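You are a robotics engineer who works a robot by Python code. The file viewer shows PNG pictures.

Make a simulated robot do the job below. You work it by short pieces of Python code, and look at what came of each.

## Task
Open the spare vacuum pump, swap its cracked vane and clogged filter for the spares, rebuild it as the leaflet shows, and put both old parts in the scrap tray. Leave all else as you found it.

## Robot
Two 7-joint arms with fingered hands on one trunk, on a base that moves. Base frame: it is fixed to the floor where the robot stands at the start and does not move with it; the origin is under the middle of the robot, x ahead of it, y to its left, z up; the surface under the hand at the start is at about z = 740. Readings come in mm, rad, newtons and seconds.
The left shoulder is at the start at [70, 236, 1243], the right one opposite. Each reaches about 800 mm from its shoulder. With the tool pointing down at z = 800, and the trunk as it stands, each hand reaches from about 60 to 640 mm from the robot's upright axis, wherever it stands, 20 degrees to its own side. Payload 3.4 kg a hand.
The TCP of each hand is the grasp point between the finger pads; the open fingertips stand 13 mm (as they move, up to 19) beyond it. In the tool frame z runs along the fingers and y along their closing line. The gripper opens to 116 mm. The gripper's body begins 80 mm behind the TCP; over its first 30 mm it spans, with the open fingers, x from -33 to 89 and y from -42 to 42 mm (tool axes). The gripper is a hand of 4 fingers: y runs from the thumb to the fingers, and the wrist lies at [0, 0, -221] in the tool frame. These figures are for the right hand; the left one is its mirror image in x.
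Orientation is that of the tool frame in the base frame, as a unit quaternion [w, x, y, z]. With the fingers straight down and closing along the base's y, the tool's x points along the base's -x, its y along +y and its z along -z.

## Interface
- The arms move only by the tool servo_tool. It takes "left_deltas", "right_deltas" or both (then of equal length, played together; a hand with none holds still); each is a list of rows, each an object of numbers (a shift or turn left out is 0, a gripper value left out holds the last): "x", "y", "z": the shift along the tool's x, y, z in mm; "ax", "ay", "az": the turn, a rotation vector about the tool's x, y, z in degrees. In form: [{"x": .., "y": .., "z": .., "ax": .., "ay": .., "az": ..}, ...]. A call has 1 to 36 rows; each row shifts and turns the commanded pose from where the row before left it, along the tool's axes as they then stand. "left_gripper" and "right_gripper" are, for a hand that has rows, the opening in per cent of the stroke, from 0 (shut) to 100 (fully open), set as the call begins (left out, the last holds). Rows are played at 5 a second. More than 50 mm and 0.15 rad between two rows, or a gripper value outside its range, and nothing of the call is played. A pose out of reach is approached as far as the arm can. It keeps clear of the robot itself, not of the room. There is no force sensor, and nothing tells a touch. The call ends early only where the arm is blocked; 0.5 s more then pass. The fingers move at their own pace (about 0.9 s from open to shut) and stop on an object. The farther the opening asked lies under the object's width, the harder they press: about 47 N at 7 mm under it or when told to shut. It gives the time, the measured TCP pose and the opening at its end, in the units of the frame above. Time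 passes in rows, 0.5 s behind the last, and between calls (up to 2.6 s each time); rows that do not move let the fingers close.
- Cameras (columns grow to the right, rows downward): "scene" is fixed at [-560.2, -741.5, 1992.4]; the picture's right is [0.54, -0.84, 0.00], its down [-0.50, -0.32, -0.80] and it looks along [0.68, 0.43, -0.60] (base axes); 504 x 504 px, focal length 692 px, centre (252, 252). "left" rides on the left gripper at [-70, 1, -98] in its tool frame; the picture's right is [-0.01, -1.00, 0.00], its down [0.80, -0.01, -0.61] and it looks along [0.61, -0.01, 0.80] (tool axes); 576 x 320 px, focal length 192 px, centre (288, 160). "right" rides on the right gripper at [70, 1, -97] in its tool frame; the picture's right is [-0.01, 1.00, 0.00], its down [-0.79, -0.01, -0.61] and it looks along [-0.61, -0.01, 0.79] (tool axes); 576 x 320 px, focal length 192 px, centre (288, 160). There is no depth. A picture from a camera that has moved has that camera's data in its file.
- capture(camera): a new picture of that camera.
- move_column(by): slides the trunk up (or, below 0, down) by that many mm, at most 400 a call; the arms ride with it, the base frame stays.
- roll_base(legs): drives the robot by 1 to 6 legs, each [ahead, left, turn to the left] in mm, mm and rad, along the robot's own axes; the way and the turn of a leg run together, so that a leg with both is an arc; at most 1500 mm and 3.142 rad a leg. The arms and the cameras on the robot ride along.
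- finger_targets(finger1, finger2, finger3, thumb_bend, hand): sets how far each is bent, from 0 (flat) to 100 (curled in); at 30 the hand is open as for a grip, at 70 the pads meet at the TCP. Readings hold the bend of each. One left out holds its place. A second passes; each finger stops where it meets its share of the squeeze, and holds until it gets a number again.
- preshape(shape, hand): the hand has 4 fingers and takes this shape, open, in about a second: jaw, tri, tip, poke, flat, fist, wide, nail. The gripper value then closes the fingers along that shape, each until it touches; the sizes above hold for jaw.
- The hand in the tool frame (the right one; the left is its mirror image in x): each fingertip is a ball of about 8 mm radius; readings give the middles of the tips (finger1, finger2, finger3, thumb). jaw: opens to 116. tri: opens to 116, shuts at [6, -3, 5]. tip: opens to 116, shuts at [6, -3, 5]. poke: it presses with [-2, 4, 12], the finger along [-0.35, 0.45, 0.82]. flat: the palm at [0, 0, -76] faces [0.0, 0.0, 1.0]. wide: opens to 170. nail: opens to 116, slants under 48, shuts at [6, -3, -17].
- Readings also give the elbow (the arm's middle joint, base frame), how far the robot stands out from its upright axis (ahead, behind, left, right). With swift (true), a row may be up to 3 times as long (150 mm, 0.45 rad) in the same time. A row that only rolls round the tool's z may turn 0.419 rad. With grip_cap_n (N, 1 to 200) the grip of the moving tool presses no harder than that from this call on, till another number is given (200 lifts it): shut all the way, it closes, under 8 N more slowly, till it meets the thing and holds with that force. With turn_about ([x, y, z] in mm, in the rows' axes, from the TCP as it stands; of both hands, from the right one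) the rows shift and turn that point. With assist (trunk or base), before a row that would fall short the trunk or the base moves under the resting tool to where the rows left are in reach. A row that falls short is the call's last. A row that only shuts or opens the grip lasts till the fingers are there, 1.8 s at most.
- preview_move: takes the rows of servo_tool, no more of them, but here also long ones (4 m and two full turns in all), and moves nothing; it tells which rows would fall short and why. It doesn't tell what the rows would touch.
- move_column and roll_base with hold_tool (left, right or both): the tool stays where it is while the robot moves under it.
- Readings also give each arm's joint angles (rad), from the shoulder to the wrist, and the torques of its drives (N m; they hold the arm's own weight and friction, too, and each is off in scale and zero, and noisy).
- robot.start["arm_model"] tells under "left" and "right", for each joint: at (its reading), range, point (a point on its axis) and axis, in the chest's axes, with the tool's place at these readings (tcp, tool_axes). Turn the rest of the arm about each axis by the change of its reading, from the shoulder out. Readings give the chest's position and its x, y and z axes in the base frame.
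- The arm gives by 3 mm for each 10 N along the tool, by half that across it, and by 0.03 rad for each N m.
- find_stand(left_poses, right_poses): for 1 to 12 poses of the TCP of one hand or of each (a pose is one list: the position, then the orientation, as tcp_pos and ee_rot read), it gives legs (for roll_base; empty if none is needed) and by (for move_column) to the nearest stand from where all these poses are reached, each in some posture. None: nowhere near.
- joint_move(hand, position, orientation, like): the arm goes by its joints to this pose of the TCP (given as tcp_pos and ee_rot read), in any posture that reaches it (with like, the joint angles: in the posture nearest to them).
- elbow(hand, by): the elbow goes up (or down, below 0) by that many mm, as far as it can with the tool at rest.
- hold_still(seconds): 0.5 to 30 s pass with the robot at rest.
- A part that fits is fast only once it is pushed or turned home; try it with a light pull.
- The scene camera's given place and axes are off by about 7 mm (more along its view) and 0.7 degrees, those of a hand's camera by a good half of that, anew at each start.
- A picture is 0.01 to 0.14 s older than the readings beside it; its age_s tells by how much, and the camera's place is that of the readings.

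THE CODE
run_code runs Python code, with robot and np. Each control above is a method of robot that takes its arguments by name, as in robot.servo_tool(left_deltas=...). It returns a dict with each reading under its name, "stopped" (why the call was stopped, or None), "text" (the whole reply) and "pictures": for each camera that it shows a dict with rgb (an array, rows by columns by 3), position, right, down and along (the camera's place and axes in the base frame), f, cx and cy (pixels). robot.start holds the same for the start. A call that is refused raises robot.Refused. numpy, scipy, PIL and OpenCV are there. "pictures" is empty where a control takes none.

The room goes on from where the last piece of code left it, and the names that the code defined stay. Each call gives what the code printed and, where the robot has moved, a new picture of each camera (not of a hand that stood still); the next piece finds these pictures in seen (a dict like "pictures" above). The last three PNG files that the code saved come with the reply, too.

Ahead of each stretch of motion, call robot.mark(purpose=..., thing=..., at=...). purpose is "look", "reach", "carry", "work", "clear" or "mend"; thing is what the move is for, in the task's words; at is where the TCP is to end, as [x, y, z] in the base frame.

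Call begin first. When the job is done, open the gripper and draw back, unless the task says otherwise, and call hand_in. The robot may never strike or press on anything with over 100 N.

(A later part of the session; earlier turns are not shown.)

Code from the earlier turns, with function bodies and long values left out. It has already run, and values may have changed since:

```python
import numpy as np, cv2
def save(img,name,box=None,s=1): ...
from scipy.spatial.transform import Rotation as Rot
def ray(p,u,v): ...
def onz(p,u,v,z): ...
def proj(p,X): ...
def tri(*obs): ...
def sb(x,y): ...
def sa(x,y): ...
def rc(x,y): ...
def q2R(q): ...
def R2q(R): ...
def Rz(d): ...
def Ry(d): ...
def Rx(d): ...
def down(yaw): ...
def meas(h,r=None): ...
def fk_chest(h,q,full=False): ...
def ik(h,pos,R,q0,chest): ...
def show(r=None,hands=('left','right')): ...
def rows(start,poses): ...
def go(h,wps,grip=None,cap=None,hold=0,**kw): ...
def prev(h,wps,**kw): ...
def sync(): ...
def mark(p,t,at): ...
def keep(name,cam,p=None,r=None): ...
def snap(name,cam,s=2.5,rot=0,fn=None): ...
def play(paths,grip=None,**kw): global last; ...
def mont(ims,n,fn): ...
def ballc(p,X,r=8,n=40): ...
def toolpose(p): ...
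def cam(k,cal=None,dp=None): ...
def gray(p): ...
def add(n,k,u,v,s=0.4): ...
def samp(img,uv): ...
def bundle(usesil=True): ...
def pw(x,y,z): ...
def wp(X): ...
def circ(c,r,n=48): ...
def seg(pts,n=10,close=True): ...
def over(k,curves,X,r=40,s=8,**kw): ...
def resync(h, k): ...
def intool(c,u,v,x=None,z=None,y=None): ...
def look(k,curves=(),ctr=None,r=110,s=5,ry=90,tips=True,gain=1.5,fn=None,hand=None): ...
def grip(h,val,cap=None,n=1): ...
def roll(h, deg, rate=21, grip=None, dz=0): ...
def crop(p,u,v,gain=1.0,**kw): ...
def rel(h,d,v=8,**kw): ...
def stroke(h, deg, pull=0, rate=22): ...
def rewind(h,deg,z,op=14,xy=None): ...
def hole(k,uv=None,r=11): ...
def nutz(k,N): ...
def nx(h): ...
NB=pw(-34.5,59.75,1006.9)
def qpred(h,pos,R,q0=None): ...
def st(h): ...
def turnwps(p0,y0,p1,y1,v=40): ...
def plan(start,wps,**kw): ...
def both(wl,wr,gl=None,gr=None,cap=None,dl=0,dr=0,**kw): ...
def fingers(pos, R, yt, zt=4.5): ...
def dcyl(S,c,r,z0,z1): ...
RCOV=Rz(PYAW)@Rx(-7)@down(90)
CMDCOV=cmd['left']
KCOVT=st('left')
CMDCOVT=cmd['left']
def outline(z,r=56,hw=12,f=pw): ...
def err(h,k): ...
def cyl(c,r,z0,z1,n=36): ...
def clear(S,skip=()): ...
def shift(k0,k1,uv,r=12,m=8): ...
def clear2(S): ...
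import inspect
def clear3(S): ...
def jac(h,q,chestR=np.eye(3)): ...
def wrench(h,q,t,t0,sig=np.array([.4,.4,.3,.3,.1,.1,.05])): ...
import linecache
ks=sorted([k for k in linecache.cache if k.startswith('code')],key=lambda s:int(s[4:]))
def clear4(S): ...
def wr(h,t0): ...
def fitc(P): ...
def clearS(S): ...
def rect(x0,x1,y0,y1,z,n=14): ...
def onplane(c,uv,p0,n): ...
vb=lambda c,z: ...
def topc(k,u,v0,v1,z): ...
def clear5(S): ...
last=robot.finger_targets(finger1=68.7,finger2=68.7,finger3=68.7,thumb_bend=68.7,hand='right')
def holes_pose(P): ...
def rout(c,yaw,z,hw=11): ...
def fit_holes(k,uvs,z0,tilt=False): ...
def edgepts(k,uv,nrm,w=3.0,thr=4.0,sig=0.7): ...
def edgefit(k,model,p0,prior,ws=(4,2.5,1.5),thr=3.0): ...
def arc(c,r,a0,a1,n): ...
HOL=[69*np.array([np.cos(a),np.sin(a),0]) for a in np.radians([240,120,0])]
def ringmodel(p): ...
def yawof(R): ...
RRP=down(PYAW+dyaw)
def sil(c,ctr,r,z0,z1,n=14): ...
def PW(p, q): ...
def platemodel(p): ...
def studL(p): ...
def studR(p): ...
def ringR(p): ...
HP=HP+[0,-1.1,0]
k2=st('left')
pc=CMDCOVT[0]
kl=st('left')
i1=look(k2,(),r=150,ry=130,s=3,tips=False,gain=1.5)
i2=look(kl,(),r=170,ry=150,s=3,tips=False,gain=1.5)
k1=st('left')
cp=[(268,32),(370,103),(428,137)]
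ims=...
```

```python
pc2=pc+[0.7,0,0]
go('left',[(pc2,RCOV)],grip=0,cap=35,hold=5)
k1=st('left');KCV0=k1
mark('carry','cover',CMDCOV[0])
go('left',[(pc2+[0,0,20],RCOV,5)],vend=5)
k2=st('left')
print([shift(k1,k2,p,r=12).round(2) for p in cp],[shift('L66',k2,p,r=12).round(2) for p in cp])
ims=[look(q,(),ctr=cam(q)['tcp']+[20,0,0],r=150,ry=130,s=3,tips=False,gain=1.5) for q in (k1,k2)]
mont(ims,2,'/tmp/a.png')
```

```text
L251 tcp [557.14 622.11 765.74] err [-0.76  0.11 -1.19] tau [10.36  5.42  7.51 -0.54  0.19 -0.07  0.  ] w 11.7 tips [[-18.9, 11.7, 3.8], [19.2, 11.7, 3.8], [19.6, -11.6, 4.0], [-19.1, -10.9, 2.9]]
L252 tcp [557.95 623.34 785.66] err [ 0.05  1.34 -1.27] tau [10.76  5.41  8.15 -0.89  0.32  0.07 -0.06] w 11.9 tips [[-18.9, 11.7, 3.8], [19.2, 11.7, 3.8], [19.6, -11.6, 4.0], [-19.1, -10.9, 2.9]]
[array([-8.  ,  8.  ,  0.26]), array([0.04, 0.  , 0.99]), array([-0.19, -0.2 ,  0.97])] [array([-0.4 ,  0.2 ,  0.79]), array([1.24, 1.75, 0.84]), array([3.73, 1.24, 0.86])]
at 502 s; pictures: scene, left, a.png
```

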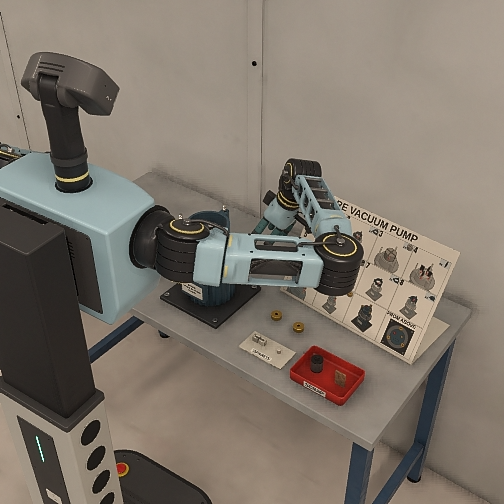

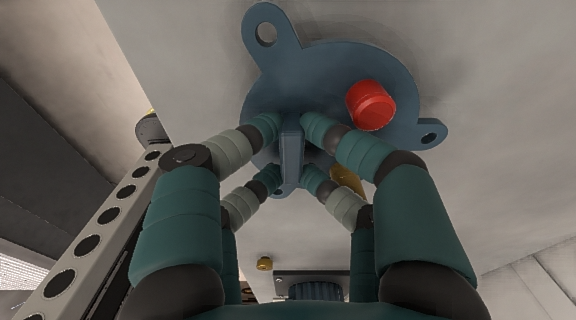

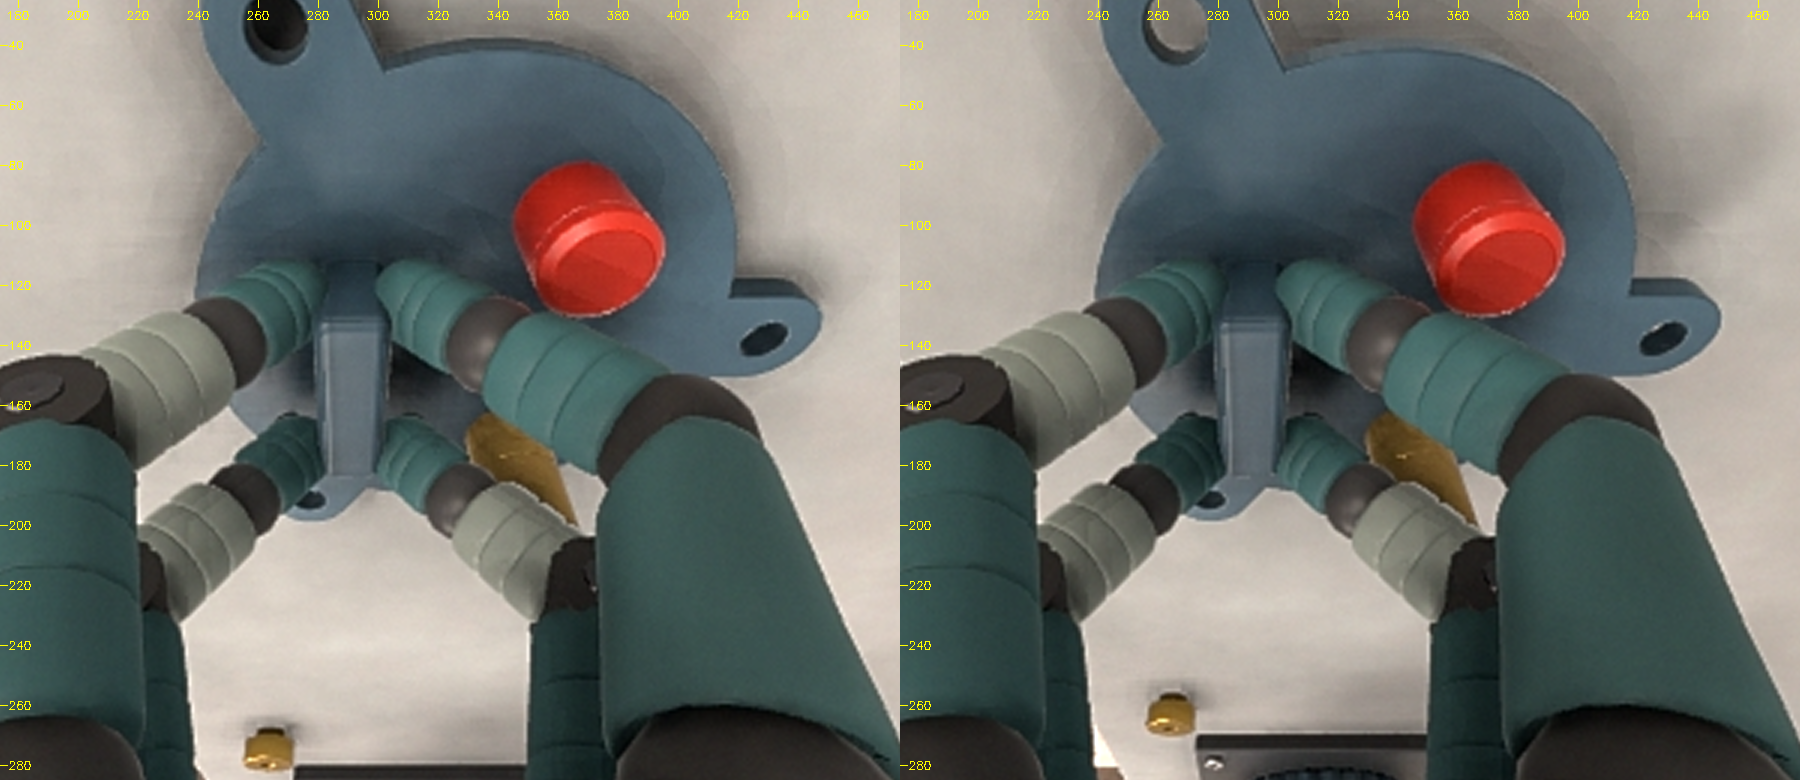

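```python
HCV=CMDCOV[0]+[0,0,26.5]
go('left',[(np.array([558,600,900.]),RCOV,24),(np.array([562,400,1052.]),RCOV,26),(HCV+[0,25,10],RCOV,22),(HCV,RCOV,7)])
kl=st('left');kr=st('right');print([shift(k2,kl,p,r=12).round(2) for p in cp])
i1=look(kl,(),ctr=cam(kl)['tcp']+[25,0,12],r=130,ry=110,s=4,tips=False,gain=1.5)
i2=look(kr,(),ctr=pw(0,0,1005),r=56,ry=52,s=8,tips=False,gain=1.5)
mont([i1],1,'/tmp/a.png');mont([i2],1,'/tmp/b.png')
```

```text
L253 tcp [ 566.14  147.06 1035.02] err [-2.21  2.57  0.59] tau [13.4   0.08 11.28  0.33  0.03 -0.29  0.03] w 12.0 tips [[-18.9, 11.7, 3.8], [19.6, 10.8, 4.1], [19.6, -11.6, 4.0], [-17.7, -11.2, 2.8]]
R254 tcp [ 583.    -47.46 1008.72] err [-2.   -2.46 -1.28] tau [10.33  1.81  7.12  0.47  0.17 -0.23 -0.18] w 69.8 tips [[19.1, 42.7, 5.4], [-19.0, 42.2, 5.2], [-18.9, -42.0, 4.4], [17.7, -43.5, 4.5]]
[array([1.1 , 1.26, 0.36]), array([1.24, 0.04, 0.87]), array([-1.25,  0.04,  0.9 ])]
at 510 s; pictures: scene, left, a.png, b.png
```

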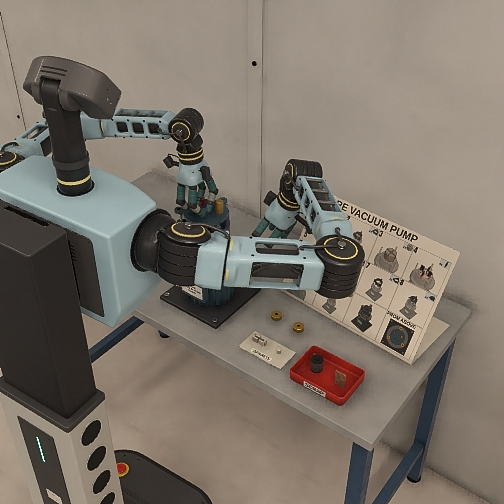

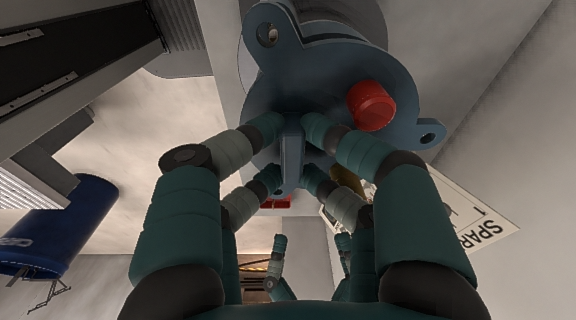

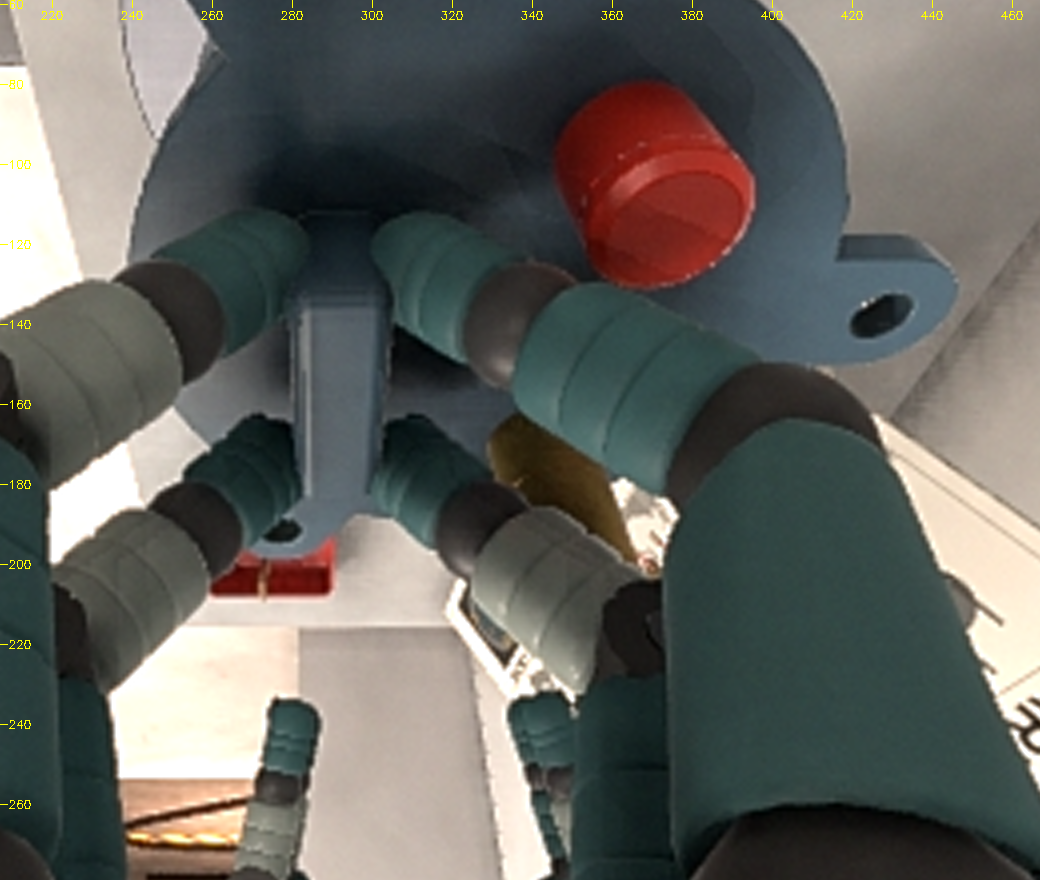

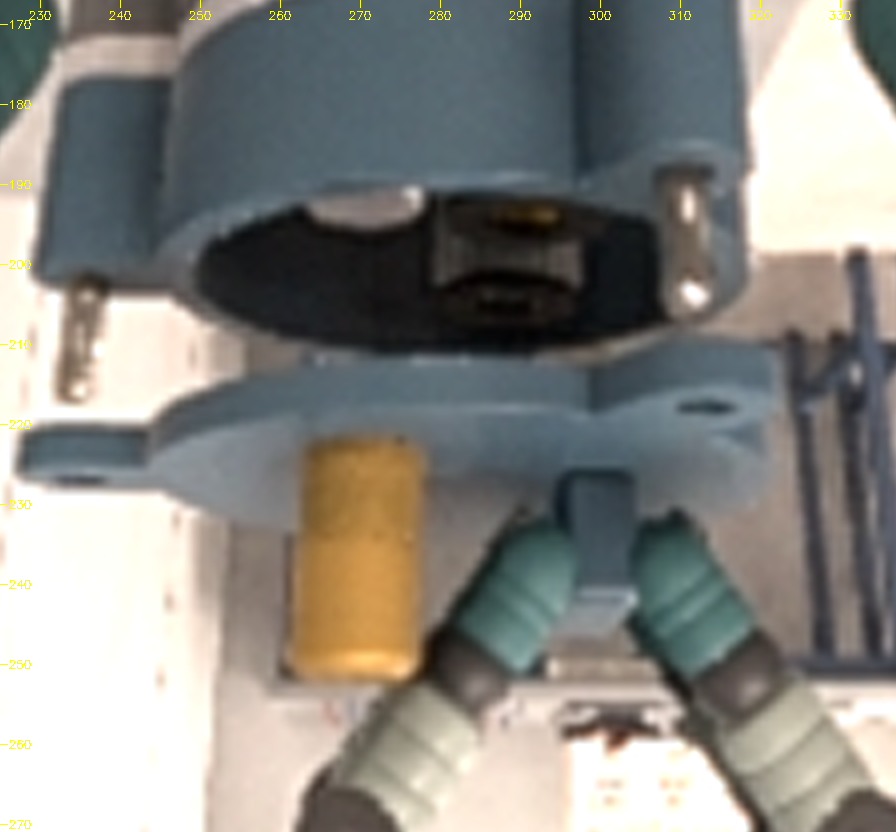

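```python
c=cam(kl);cr=cam(kr)
def CP(p,q): return p[:3]+np.asarray(q)@(Rz(p[3])@Rot.from_rotvec([p[4],p[5],0],degrees=True).as_matrix()).T
def covmodel(p):
    return [CP(p,q) for q in (arc([0,0,0],56.5,135,175,14),arc([0,0,0],56.5,20,100,26),arc(HOL[1],5,0,360,24),arc(HOL[2],5,0,360,16),arc(HOL[1],11,40,200,16),arc(HOL[2],11,-90,90,14),arc(HOL[0],11,200,320,8))]
pc0,_=fit_holes(kl,[(277.5,191.5),(267,34.5),(427.5,138)],1016,tilt=True);print(wp(pc0[:3]),pc0[3:])
pcv,md,n,E=edgefit(kl,covmodel,pc0,[3,3,3,3,2,2],ws=(3,2,1.5),thr=2);print('cover',wp(pcv[:3]),pcv[3:].round(2),md,n)
cv=covmodel(pcv)+[PW(np.zeros(4),arc([0,0,980],56.6,20,110,30)),PW(np.zeros(4),arc([0,0,943],56.6,20,110,30)),circ(np.r_[NB[:2],1002],3,16)]
i1=look(kl,cv,ctr=pw(0,35,1010),r=125,ry=80,s=7,tips=False,gain=1.8)
mont([i1],1,'/tmp/a.png')
def covR(p): return [CP(p,q) for q in (arc(HOL[0],5,0,360,16),arc(HOL[2],5,0,360,12),arc([0,0,-8],56.5,-100,-25,20),arc(HOL[0]+[0,0,-8],11,190,330,10))]+sil(cr,CP(p,HOL[2]),11,p[2]-7,p[2]-1,4)+sil(cr,CP(p,HOL[0]),11,p[2]-7,p[2]-1,4)
def studR2(p): return sil(cr,PW(p,HOL[0]),4,985,998,8)+sil(cr,PW(p,HOL[2]),4,985,998,8)
psr,md,n,E=edgefit(kr,studR2,[0,0,0,0],[3,1,.1,.3],ws=(2,1.5));print('studs R',psr.round(2),md,n)
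pcr,md,n,E=edgefit(kr,covR,pcv,[3,.5,3,.3,.5,.5],ws=(2.5,1.5),thr=2);print('cover R',wp(pcr[:3]),pcr[3:].round(2),md,n)
look(kr,covR(pcr)+studR2(psr),ctr=pw(0,0,1005),r=56,ry=25,s=14,tips=False,gain=1.5,fn='/tmp/b.png');
```

```text
[  -1.22    3.61 1016.3 ] [-3.47 -0.27 -0.08]
cover [  -1.42    4.1  1017.47] [-3.65  0.47  0.83] 0.3083926058374097 110
studs R [ 0.09 -0.11  0.   -0.03] 0.2881261137790064 25
cover R [  -2.47    3.93 1017.15] [-3.72  1.06  0.48] 0.25932161180183616 60
at 510 s; pictures: a.png, b.png
```

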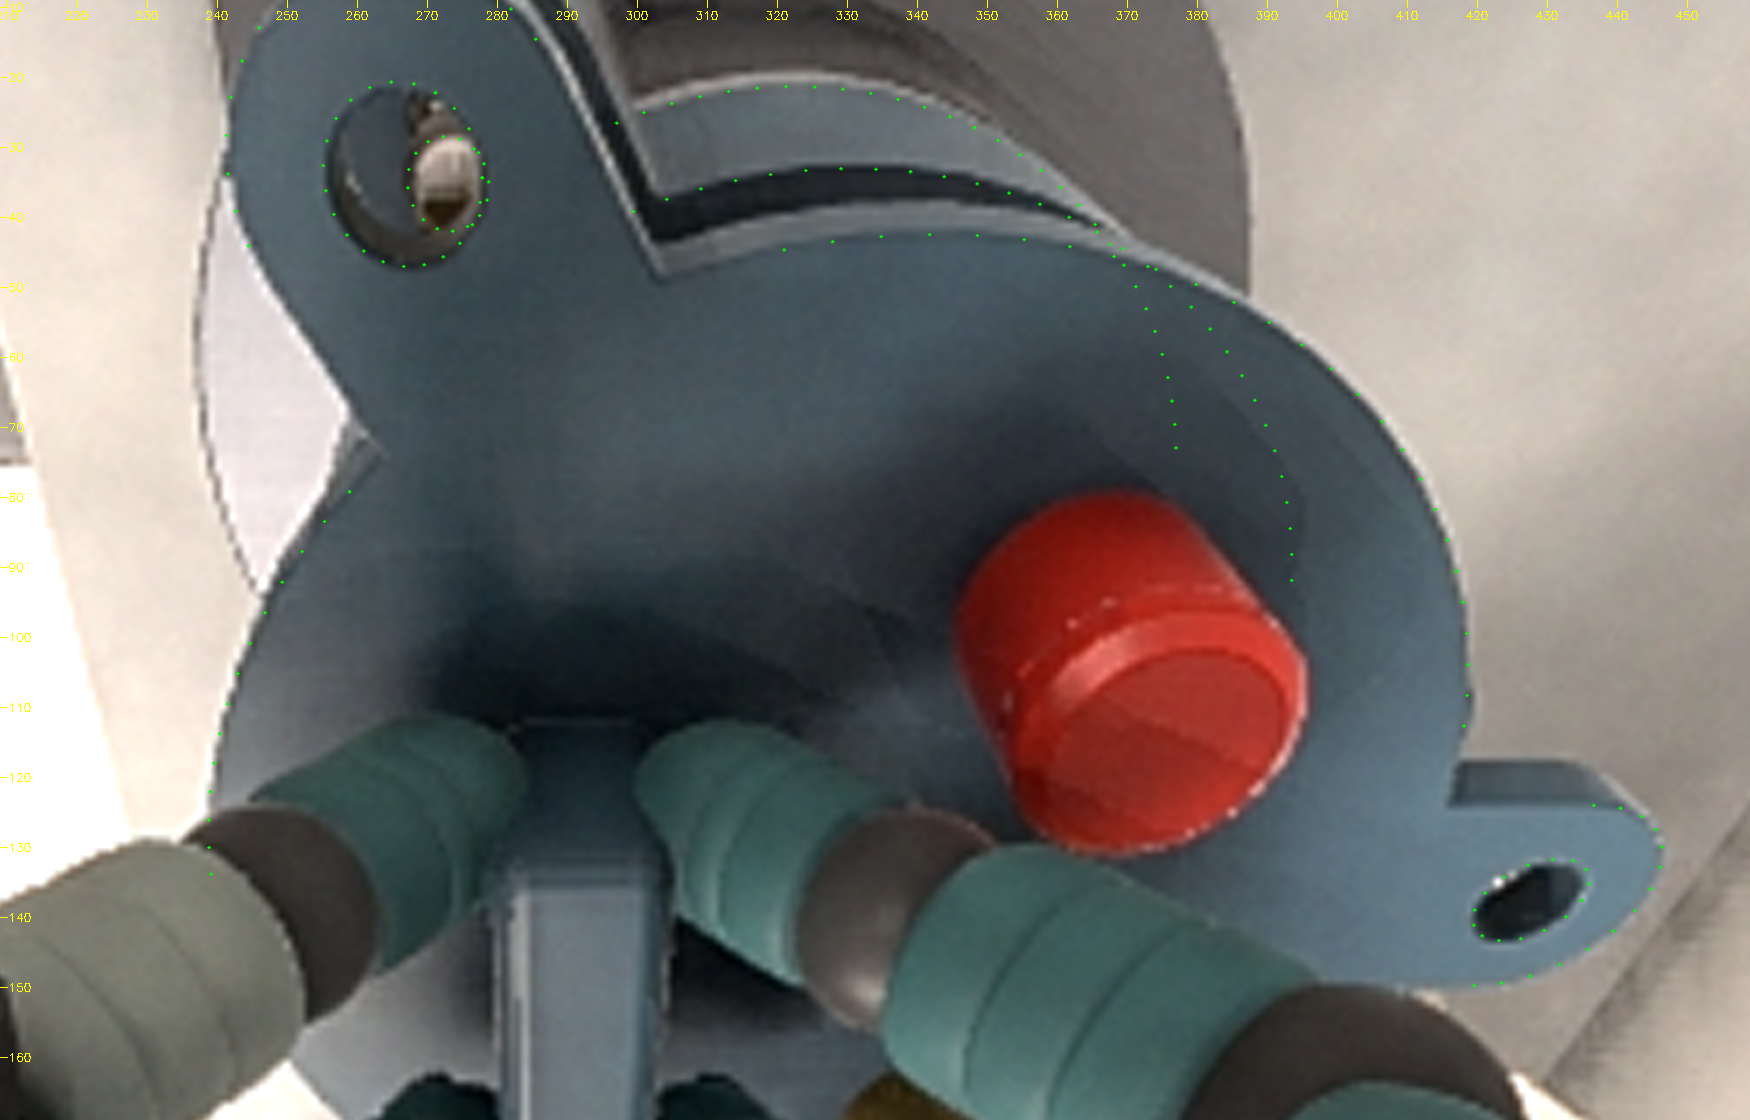

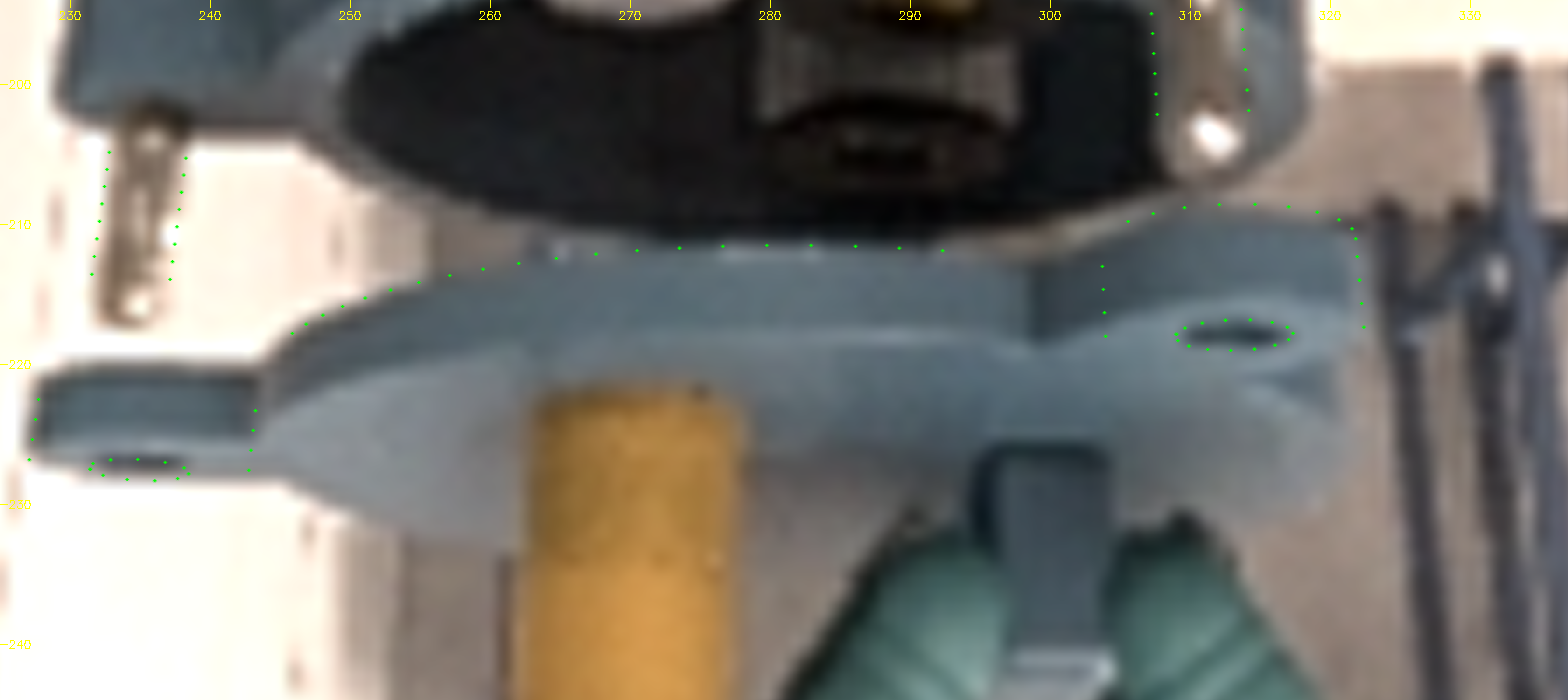

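```python
RCV=Rz(-0.45)@RCOV
HCV=HCV+[1.65,-3.85,-4.5]
go('left',[(HCV,RCV,3)])
kl=st('left');kr=st('right');c=cam(kl);cr=cam(kr);TB1=np.array(last['left_joint torques']);KCV1=kl
p0=pcv+[1.65,-4,-4.5,-0.45,0,0]
pcv,md,n,E=edgefit(kl,covmodel,p0,[3,3,3,3,2,2],ws=(3,2,1.5),thr=2);print('cover',wp(pcv[:3]),pcv[3:].round(2),md,n)
pcr,md,n,E=edgefit(kr,covR,pcv,[3,.5,3,.3,.5,.5],ws=(2.5,1.5),thr=2);print('cover R',wp(pcr[:3]),pcr[3:].round(2),md,n)
cv=covmodel(pcv)+[PW(np.zeros(4),arc([0,0,980],56.6,20,110,30)),PW(np.zeros(4),arc([0,0,943],56.6,20,110,30)),circ(np.r_[NB[:2],1002],3,16)]
i1=look(kl,cv,ctr=pw(-10,50,1010),r=64,ry=40,s=7,tips=False,gain=1.8)
i2=look(kr,covR(pcr)+studR2(psr),ctr=pw(0,0,1005),r=56,ry=35,s=8,tips=False,gain=1.5)
mont([i1,i2],2,'/tmp/a.png')
```

```text
L255 tcp [ 567.39  141.86 1030.37] err [-2.6   1.21  0.44] tau [14.44 -0.92 10.9   0.05  0.   -0.27 -0.03] w 12.0 tips [[-18.9, 11.7, 3.8], [19.6, 10.8, 4.1], [19.6, -11.6, 4.0], [-17.7, -11.2, 2.8]]
R256 tcp [ 583.    -47.51 1008.72] err [-2.   -2.51 -1.28] tau [ 9.93  2.26  7.12  0.43  0.17 -0.22 -0.17] w 69.8 tips [[19.1, 42.7, 5.4], [-19.0, 42.2, 5.2], [-18.9, -42.0, 4.4], [17.7, -43.5, 4.5]]
cover [  -0.02   -0.48 1011.54] [-4.28 -1.35  0.11] 0.4734194418106762 77
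cover R [   0.39   -0.5  1011.46] [-4.29 -0.26  0.15] 0.29840698661658305 62
at 511 s; pictures: scene, left, a.png
```

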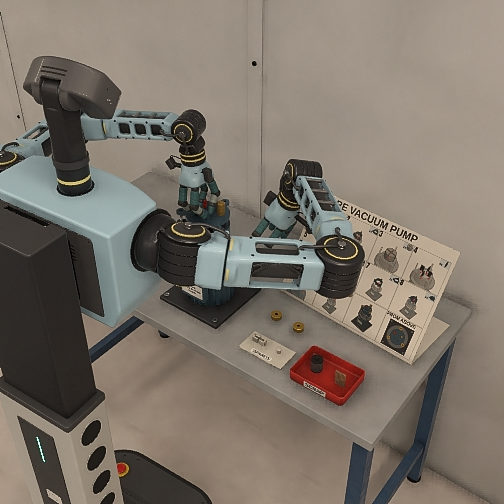

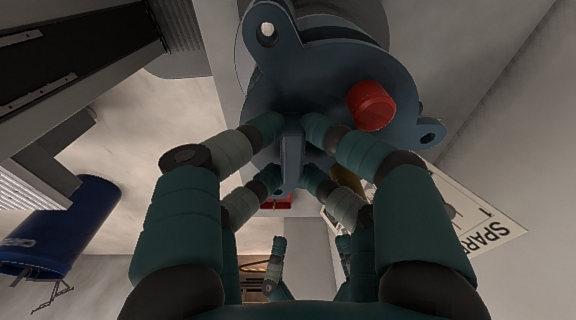

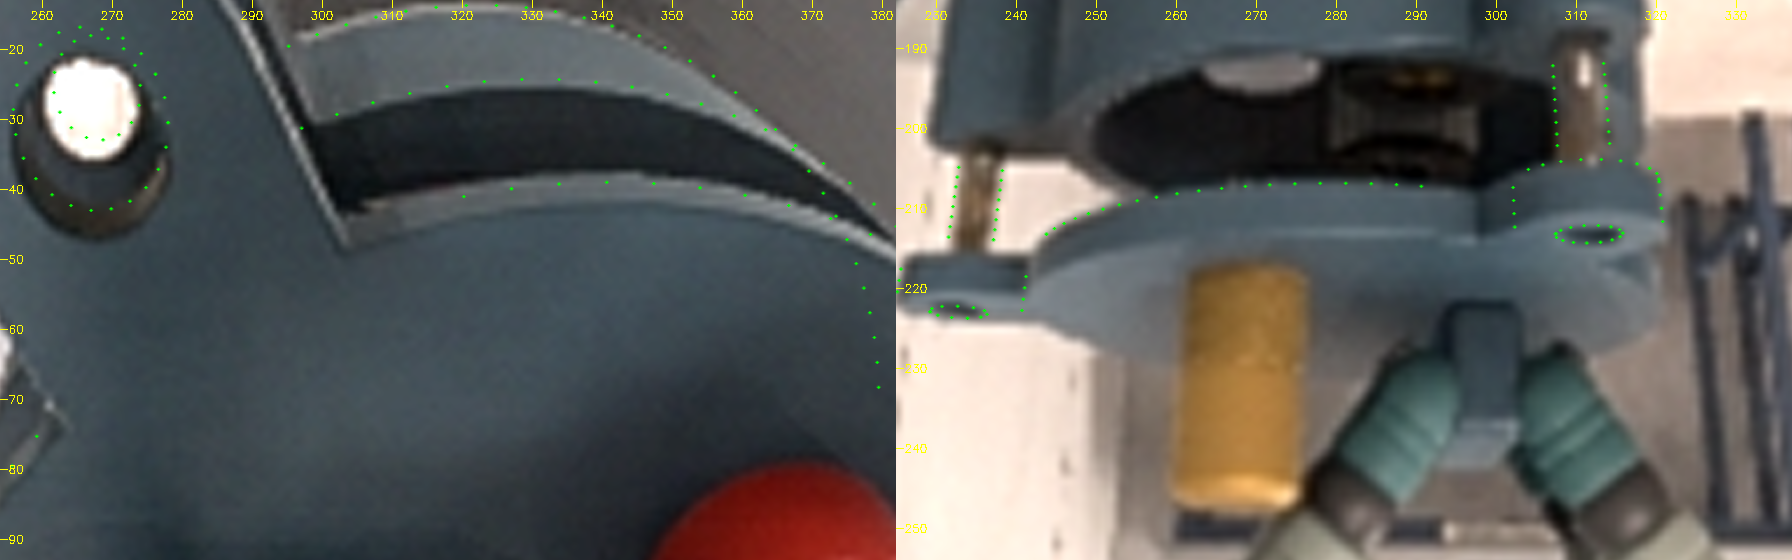

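```python
c0=cam('L253');pcv0,md,n,E=edgefit('L253',covmodel,pc0,[3,3,3,3,2,2],ws=(3,2,1.5),thr=2)
def topose(p): return p[:3],Rz(p[3])@Rot.from_rotvec([p[4],p[5],0],degrees=True).as_matrix()
x0,R0=topose(pcv0);CVt=c0['R'].T@(x0-c0['tcp']);CVR=c0['R'].T@R0
x1=c['tcp']+c['R']@CVt;R1=c['R']@CVR
print(wp(x1),np.degrees(np.arctan2(R1[1,0],R1[0,0])),R1[:,2])
hb=x1+R1@HOL[1];sb=onz(c,267.1,28.3,1002);print('hole B',hb,'stud B',sb,NB,sb-hb)
print([shift('L253',kl,p,r=12).round(2) for p in cp])
ring_top=lambda p:[PW(p,arc([0,0,980],56.6,45,100,20))]
print(edgefit(kl,ring_top,[0,-1,0,0],[1,3,.1,.1],ws=(3,2))[:3],edgefit('L253',ring_top,[0,0,0,0],[1,3,.1,.1],ws=(3,2))[:3])
```

```text
[   0.12   -1.19 1012.72] -4.16558608199851 [ 0.02 -0.01  1.  ]
hole B [ 560.36  201.68 1013.93] stud B [ 559.74  201.8  1002.  ] [ 560.23  202.84 1006.9 ] [ -0.62   0.11 -11.93]
[array([-7.46, -3.35,  0.56]), array([-0.02,  0.  ,  0.99]), array([-0.03, -0.02,  0.99])]
(array([-0.55, -0.52, -0.  ,  0.  ]), np.float64(0.10502757138587168), np.int64(18)) (array([0.7 , 0.29, 0.  , 0.  ]), np.float64(0.10309117905514817), np.int64(15))
at 511 s; pictures: none, as the robot has not moved
```

```python
HCV=HCV+[-0.4,0.1,0]
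try: go('left',[(HCV+[0,0,-11],RCV,3)],vend=2.5)
except RuntimeError as ex: print(ex)
kl=st('left');kr=st('right');w=wr('left',TB1);print(w,[shift(KCV1,kl,p,r=12).round(2) for p in cp])
i1=look(kl,(),ctr=pw(0,25,1000),r=128,ry=80,s=3.5,tips=False,gain=1.8)
i2=look(kr,(),ctr=pw(0,0,1005),r=56,ry=35,s=8,tips=False,gain=1.5)
mont([i1,i2],2,'/tmp/a.png')
```

```text
L257 tcp [ 567.23  142.8  1019.97] err [-2.37  2.06  1.04] tau [13.71 -0.26 10.52  0.02 -0.06 -0.41 -0.04] w 11.9 tips [[-18.9, 11.7, 3.8], [19.6, 10.8, 4.1], [19.6, -11.6, 4.0], [-19.0, -10.8, 2.6]]
R258 tcp [ 583.    -47.51 1008.72] err [-2.   -2.51 -1.28] tau [10.01  1.8   7.2   0.27  0.17 -0.22 -0.15] w 69.8 tips [[19.1, 42.7, 5.4], [-19.0, 42.2, 5.2], [-18.9, -42.0, 4.4], [17.7, -43.5, 4.5]]
[-0.54  0.04  1.74  0.11 -0.02  0.01] [array([-1.97,  6.3 ,  0.9 ]), array([ 0.18, -0.98,  0.94]), array([ 8.  , -7.75,  0.19])]
at 512 s; pictures: scene, left, a.png
```

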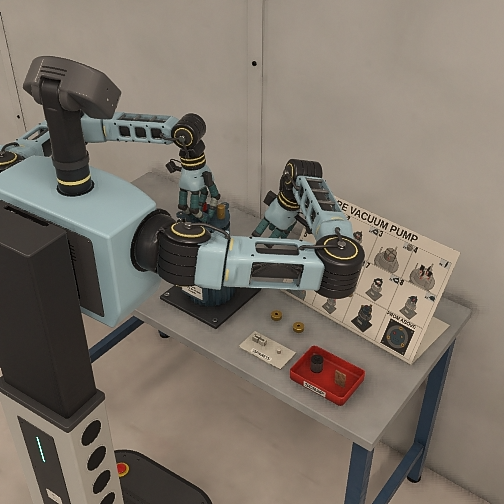

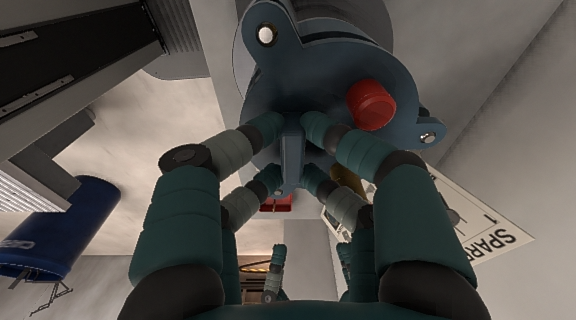

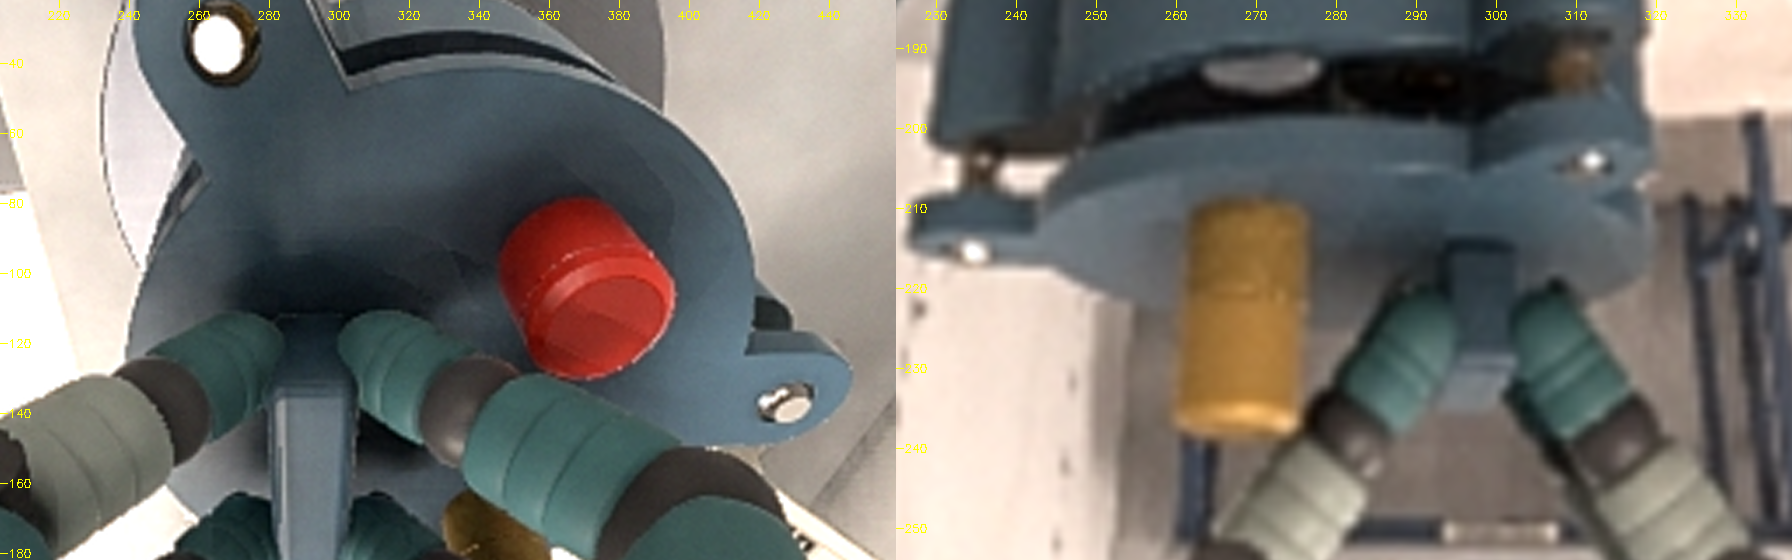

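```python
try: go('left',[(np.r_[HCV[:2]+[0,0.2],1003.8],RCV,4)],hold=1)
except RuntimeError as ex: print(ex)
kl=st('left');kr=st('right');w=wr('left',TB1);print(w)
i1=look(kl,(),ctr=pw(0,25,1000),r=128,ry=80,s=3.5,tips=False,gain=1.8)
i2=look('R63' ,(),ctr=pw(0,0,985),r=56,ry=35,s=8,tips=False,gain=1.5)
i3=look(kr,(),ctr=pw(0,0,985),r=56,ry=35,s=8,tips=False,gain=1.5)
mont([i2,i3,i1],2,'/tmp/a.png')
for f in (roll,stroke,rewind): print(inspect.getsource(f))
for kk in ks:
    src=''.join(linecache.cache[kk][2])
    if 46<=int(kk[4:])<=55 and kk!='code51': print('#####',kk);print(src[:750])
```

```text
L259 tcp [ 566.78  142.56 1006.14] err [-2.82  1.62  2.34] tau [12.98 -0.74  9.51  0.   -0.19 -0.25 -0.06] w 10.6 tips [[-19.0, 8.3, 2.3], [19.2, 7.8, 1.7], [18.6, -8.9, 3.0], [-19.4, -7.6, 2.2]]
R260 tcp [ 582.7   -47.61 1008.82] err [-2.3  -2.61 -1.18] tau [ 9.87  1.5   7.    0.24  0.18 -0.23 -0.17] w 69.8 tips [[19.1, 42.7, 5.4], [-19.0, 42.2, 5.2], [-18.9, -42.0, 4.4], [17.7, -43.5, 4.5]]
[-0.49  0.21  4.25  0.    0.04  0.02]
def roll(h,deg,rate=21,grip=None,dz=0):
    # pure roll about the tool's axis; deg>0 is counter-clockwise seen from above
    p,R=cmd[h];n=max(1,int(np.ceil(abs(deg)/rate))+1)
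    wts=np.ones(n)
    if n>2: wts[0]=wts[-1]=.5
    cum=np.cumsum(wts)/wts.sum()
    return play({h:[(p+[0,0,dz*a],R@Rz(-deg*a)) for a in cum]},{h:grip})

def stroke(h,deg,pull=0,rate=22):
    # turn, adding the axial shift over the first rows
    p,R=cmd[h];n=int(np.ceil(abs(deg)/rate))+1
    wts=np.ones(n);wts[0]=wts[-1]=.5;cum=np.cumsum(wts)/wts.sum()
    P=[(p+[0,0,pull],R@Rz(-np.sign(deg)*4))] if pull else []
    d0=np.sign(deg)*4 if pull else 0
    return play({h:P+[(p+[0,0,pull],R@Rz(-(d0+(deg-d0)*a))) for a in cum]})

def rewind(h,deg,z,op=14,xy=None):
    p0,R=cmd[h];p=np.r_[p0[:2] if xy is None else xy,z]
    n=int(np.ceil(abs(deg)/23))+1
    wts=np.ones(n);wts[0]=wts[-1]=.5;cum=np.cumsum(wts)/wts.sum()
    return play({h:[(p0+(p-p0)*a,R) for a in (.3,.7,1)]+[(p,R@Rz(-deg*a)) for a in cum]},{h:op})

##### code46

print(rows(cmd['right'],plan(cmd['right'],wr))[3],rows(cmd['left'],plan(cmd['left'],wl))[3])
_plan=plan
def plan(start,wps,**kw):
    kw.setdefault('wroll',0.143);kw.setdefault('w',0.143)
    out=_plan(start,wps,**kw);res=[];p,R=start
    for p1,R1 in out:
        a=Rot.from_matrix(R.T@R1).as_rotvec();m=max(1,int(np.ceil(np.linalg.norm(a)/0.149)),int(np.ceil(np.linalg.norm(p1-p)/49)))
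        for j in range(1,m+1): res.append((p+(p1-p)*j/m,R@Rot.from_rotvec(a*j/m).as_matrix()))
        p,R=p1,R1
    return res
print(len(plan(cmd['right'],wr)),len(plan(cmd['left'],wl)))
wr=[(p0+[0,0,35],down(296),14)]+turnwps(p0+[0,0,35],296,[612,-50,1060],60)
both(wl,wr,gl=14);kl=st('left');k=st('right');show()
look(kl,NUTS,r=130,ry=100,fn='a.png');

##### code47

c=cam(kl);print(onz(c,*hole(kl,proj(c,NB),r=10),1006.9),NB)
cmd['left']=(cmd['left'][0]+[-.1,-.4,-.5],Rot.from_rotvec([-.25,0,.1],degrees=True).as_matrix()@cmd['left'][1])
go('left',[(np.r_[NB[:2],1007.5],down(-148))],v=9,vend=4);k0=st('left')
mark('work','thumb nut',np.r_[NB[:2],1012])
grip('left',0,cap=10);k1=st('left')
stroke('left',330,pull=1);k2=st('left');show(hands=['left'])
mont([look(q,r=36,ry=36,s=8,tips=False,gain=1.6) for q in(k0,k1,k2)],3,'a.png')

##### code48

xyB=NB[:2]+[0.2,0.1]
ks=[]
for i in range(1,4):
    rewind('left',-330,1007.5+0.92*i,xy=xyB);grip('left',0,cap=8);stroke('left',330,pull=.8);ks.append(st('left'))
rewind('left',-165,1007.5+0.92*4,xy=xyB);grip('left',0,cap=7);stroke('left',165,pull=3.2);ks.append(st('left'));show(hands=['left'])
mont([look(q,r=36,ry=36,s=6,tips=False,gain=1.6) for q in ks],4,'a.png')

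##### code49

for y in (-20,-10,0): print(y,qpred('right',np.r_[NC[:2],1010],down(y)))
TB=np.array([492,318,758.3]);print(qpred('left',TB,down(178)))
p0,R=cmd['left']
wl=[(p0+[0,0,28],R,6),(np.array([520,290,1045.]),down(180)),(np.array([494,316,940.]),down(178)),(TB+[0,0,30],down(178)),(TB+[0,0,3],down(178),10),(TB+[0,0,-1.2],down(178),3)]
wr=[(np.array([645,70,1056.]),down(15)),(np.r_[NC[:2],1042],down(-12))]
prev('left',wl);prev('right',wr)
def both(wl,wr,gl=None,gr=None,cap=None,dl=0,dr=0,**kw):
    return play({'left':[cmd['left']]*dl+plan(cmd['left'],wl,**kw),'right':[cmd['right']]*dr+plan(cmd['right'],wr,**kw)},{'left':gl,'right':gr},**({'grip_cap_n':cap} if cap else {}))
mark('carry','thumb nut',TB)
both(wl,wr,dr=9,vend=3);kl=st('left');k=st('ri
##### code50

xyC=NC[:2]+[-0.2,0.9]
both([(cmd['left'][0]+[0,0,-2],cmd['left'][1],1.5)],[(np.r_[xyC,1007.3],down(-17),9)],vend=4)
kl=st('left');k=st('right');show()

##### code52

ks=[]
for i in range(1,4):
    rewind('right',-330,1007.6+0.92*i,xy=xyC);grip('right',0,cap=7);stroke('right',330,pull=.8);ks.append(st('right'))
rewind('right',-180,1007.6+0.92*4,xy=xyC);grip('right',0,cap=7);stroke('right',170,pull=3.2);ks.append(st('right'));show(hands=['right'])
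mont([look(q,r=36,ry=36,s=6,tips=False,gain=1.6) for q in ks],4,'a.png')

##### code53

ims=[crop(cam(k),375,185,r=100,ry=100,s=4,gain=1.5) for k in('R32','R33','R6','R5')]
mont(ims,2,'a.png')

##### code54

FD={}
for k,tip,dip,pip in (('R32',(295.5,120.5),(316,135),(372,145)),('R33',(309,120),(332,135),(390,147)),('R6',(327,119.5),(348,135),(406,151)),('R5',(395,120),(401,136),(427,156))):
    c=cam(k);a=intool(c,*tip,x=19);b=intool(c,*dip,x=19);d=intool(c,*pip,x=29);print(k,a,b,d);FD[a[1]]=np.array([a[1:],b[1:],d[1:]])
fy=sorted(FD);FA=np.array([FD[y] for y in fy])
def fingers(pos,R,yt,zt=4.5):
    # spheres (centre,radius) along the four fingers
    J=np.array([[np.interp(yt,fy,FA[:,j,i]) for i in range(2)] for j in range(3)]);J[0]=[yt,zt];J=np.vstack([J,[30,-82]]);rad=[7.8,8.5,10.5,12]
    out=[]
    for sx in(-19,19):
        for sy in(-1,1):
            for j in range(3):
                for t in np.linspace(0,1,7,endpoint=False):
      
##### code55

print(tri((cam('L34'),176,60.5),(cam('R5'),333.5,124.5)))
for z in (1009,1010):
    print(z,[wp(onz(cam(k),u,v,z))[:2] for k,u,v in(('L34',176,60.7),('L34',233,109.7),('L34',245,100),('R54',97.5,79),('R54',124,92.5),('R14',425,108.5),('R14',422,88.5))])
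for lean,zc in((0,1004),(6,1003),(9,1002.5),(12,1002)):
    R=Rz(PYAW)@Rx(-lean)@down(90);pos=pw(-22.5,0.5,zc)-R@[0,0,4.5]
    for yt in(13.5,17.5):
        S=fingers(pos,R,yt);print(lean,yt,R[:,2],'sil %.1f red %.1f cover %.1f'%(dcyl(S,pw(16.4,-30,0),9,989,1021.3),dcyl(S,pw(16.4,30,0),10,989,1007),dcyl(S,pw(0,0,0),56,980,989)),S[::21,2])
at 513 s; pictures: scene, left, a.png
```

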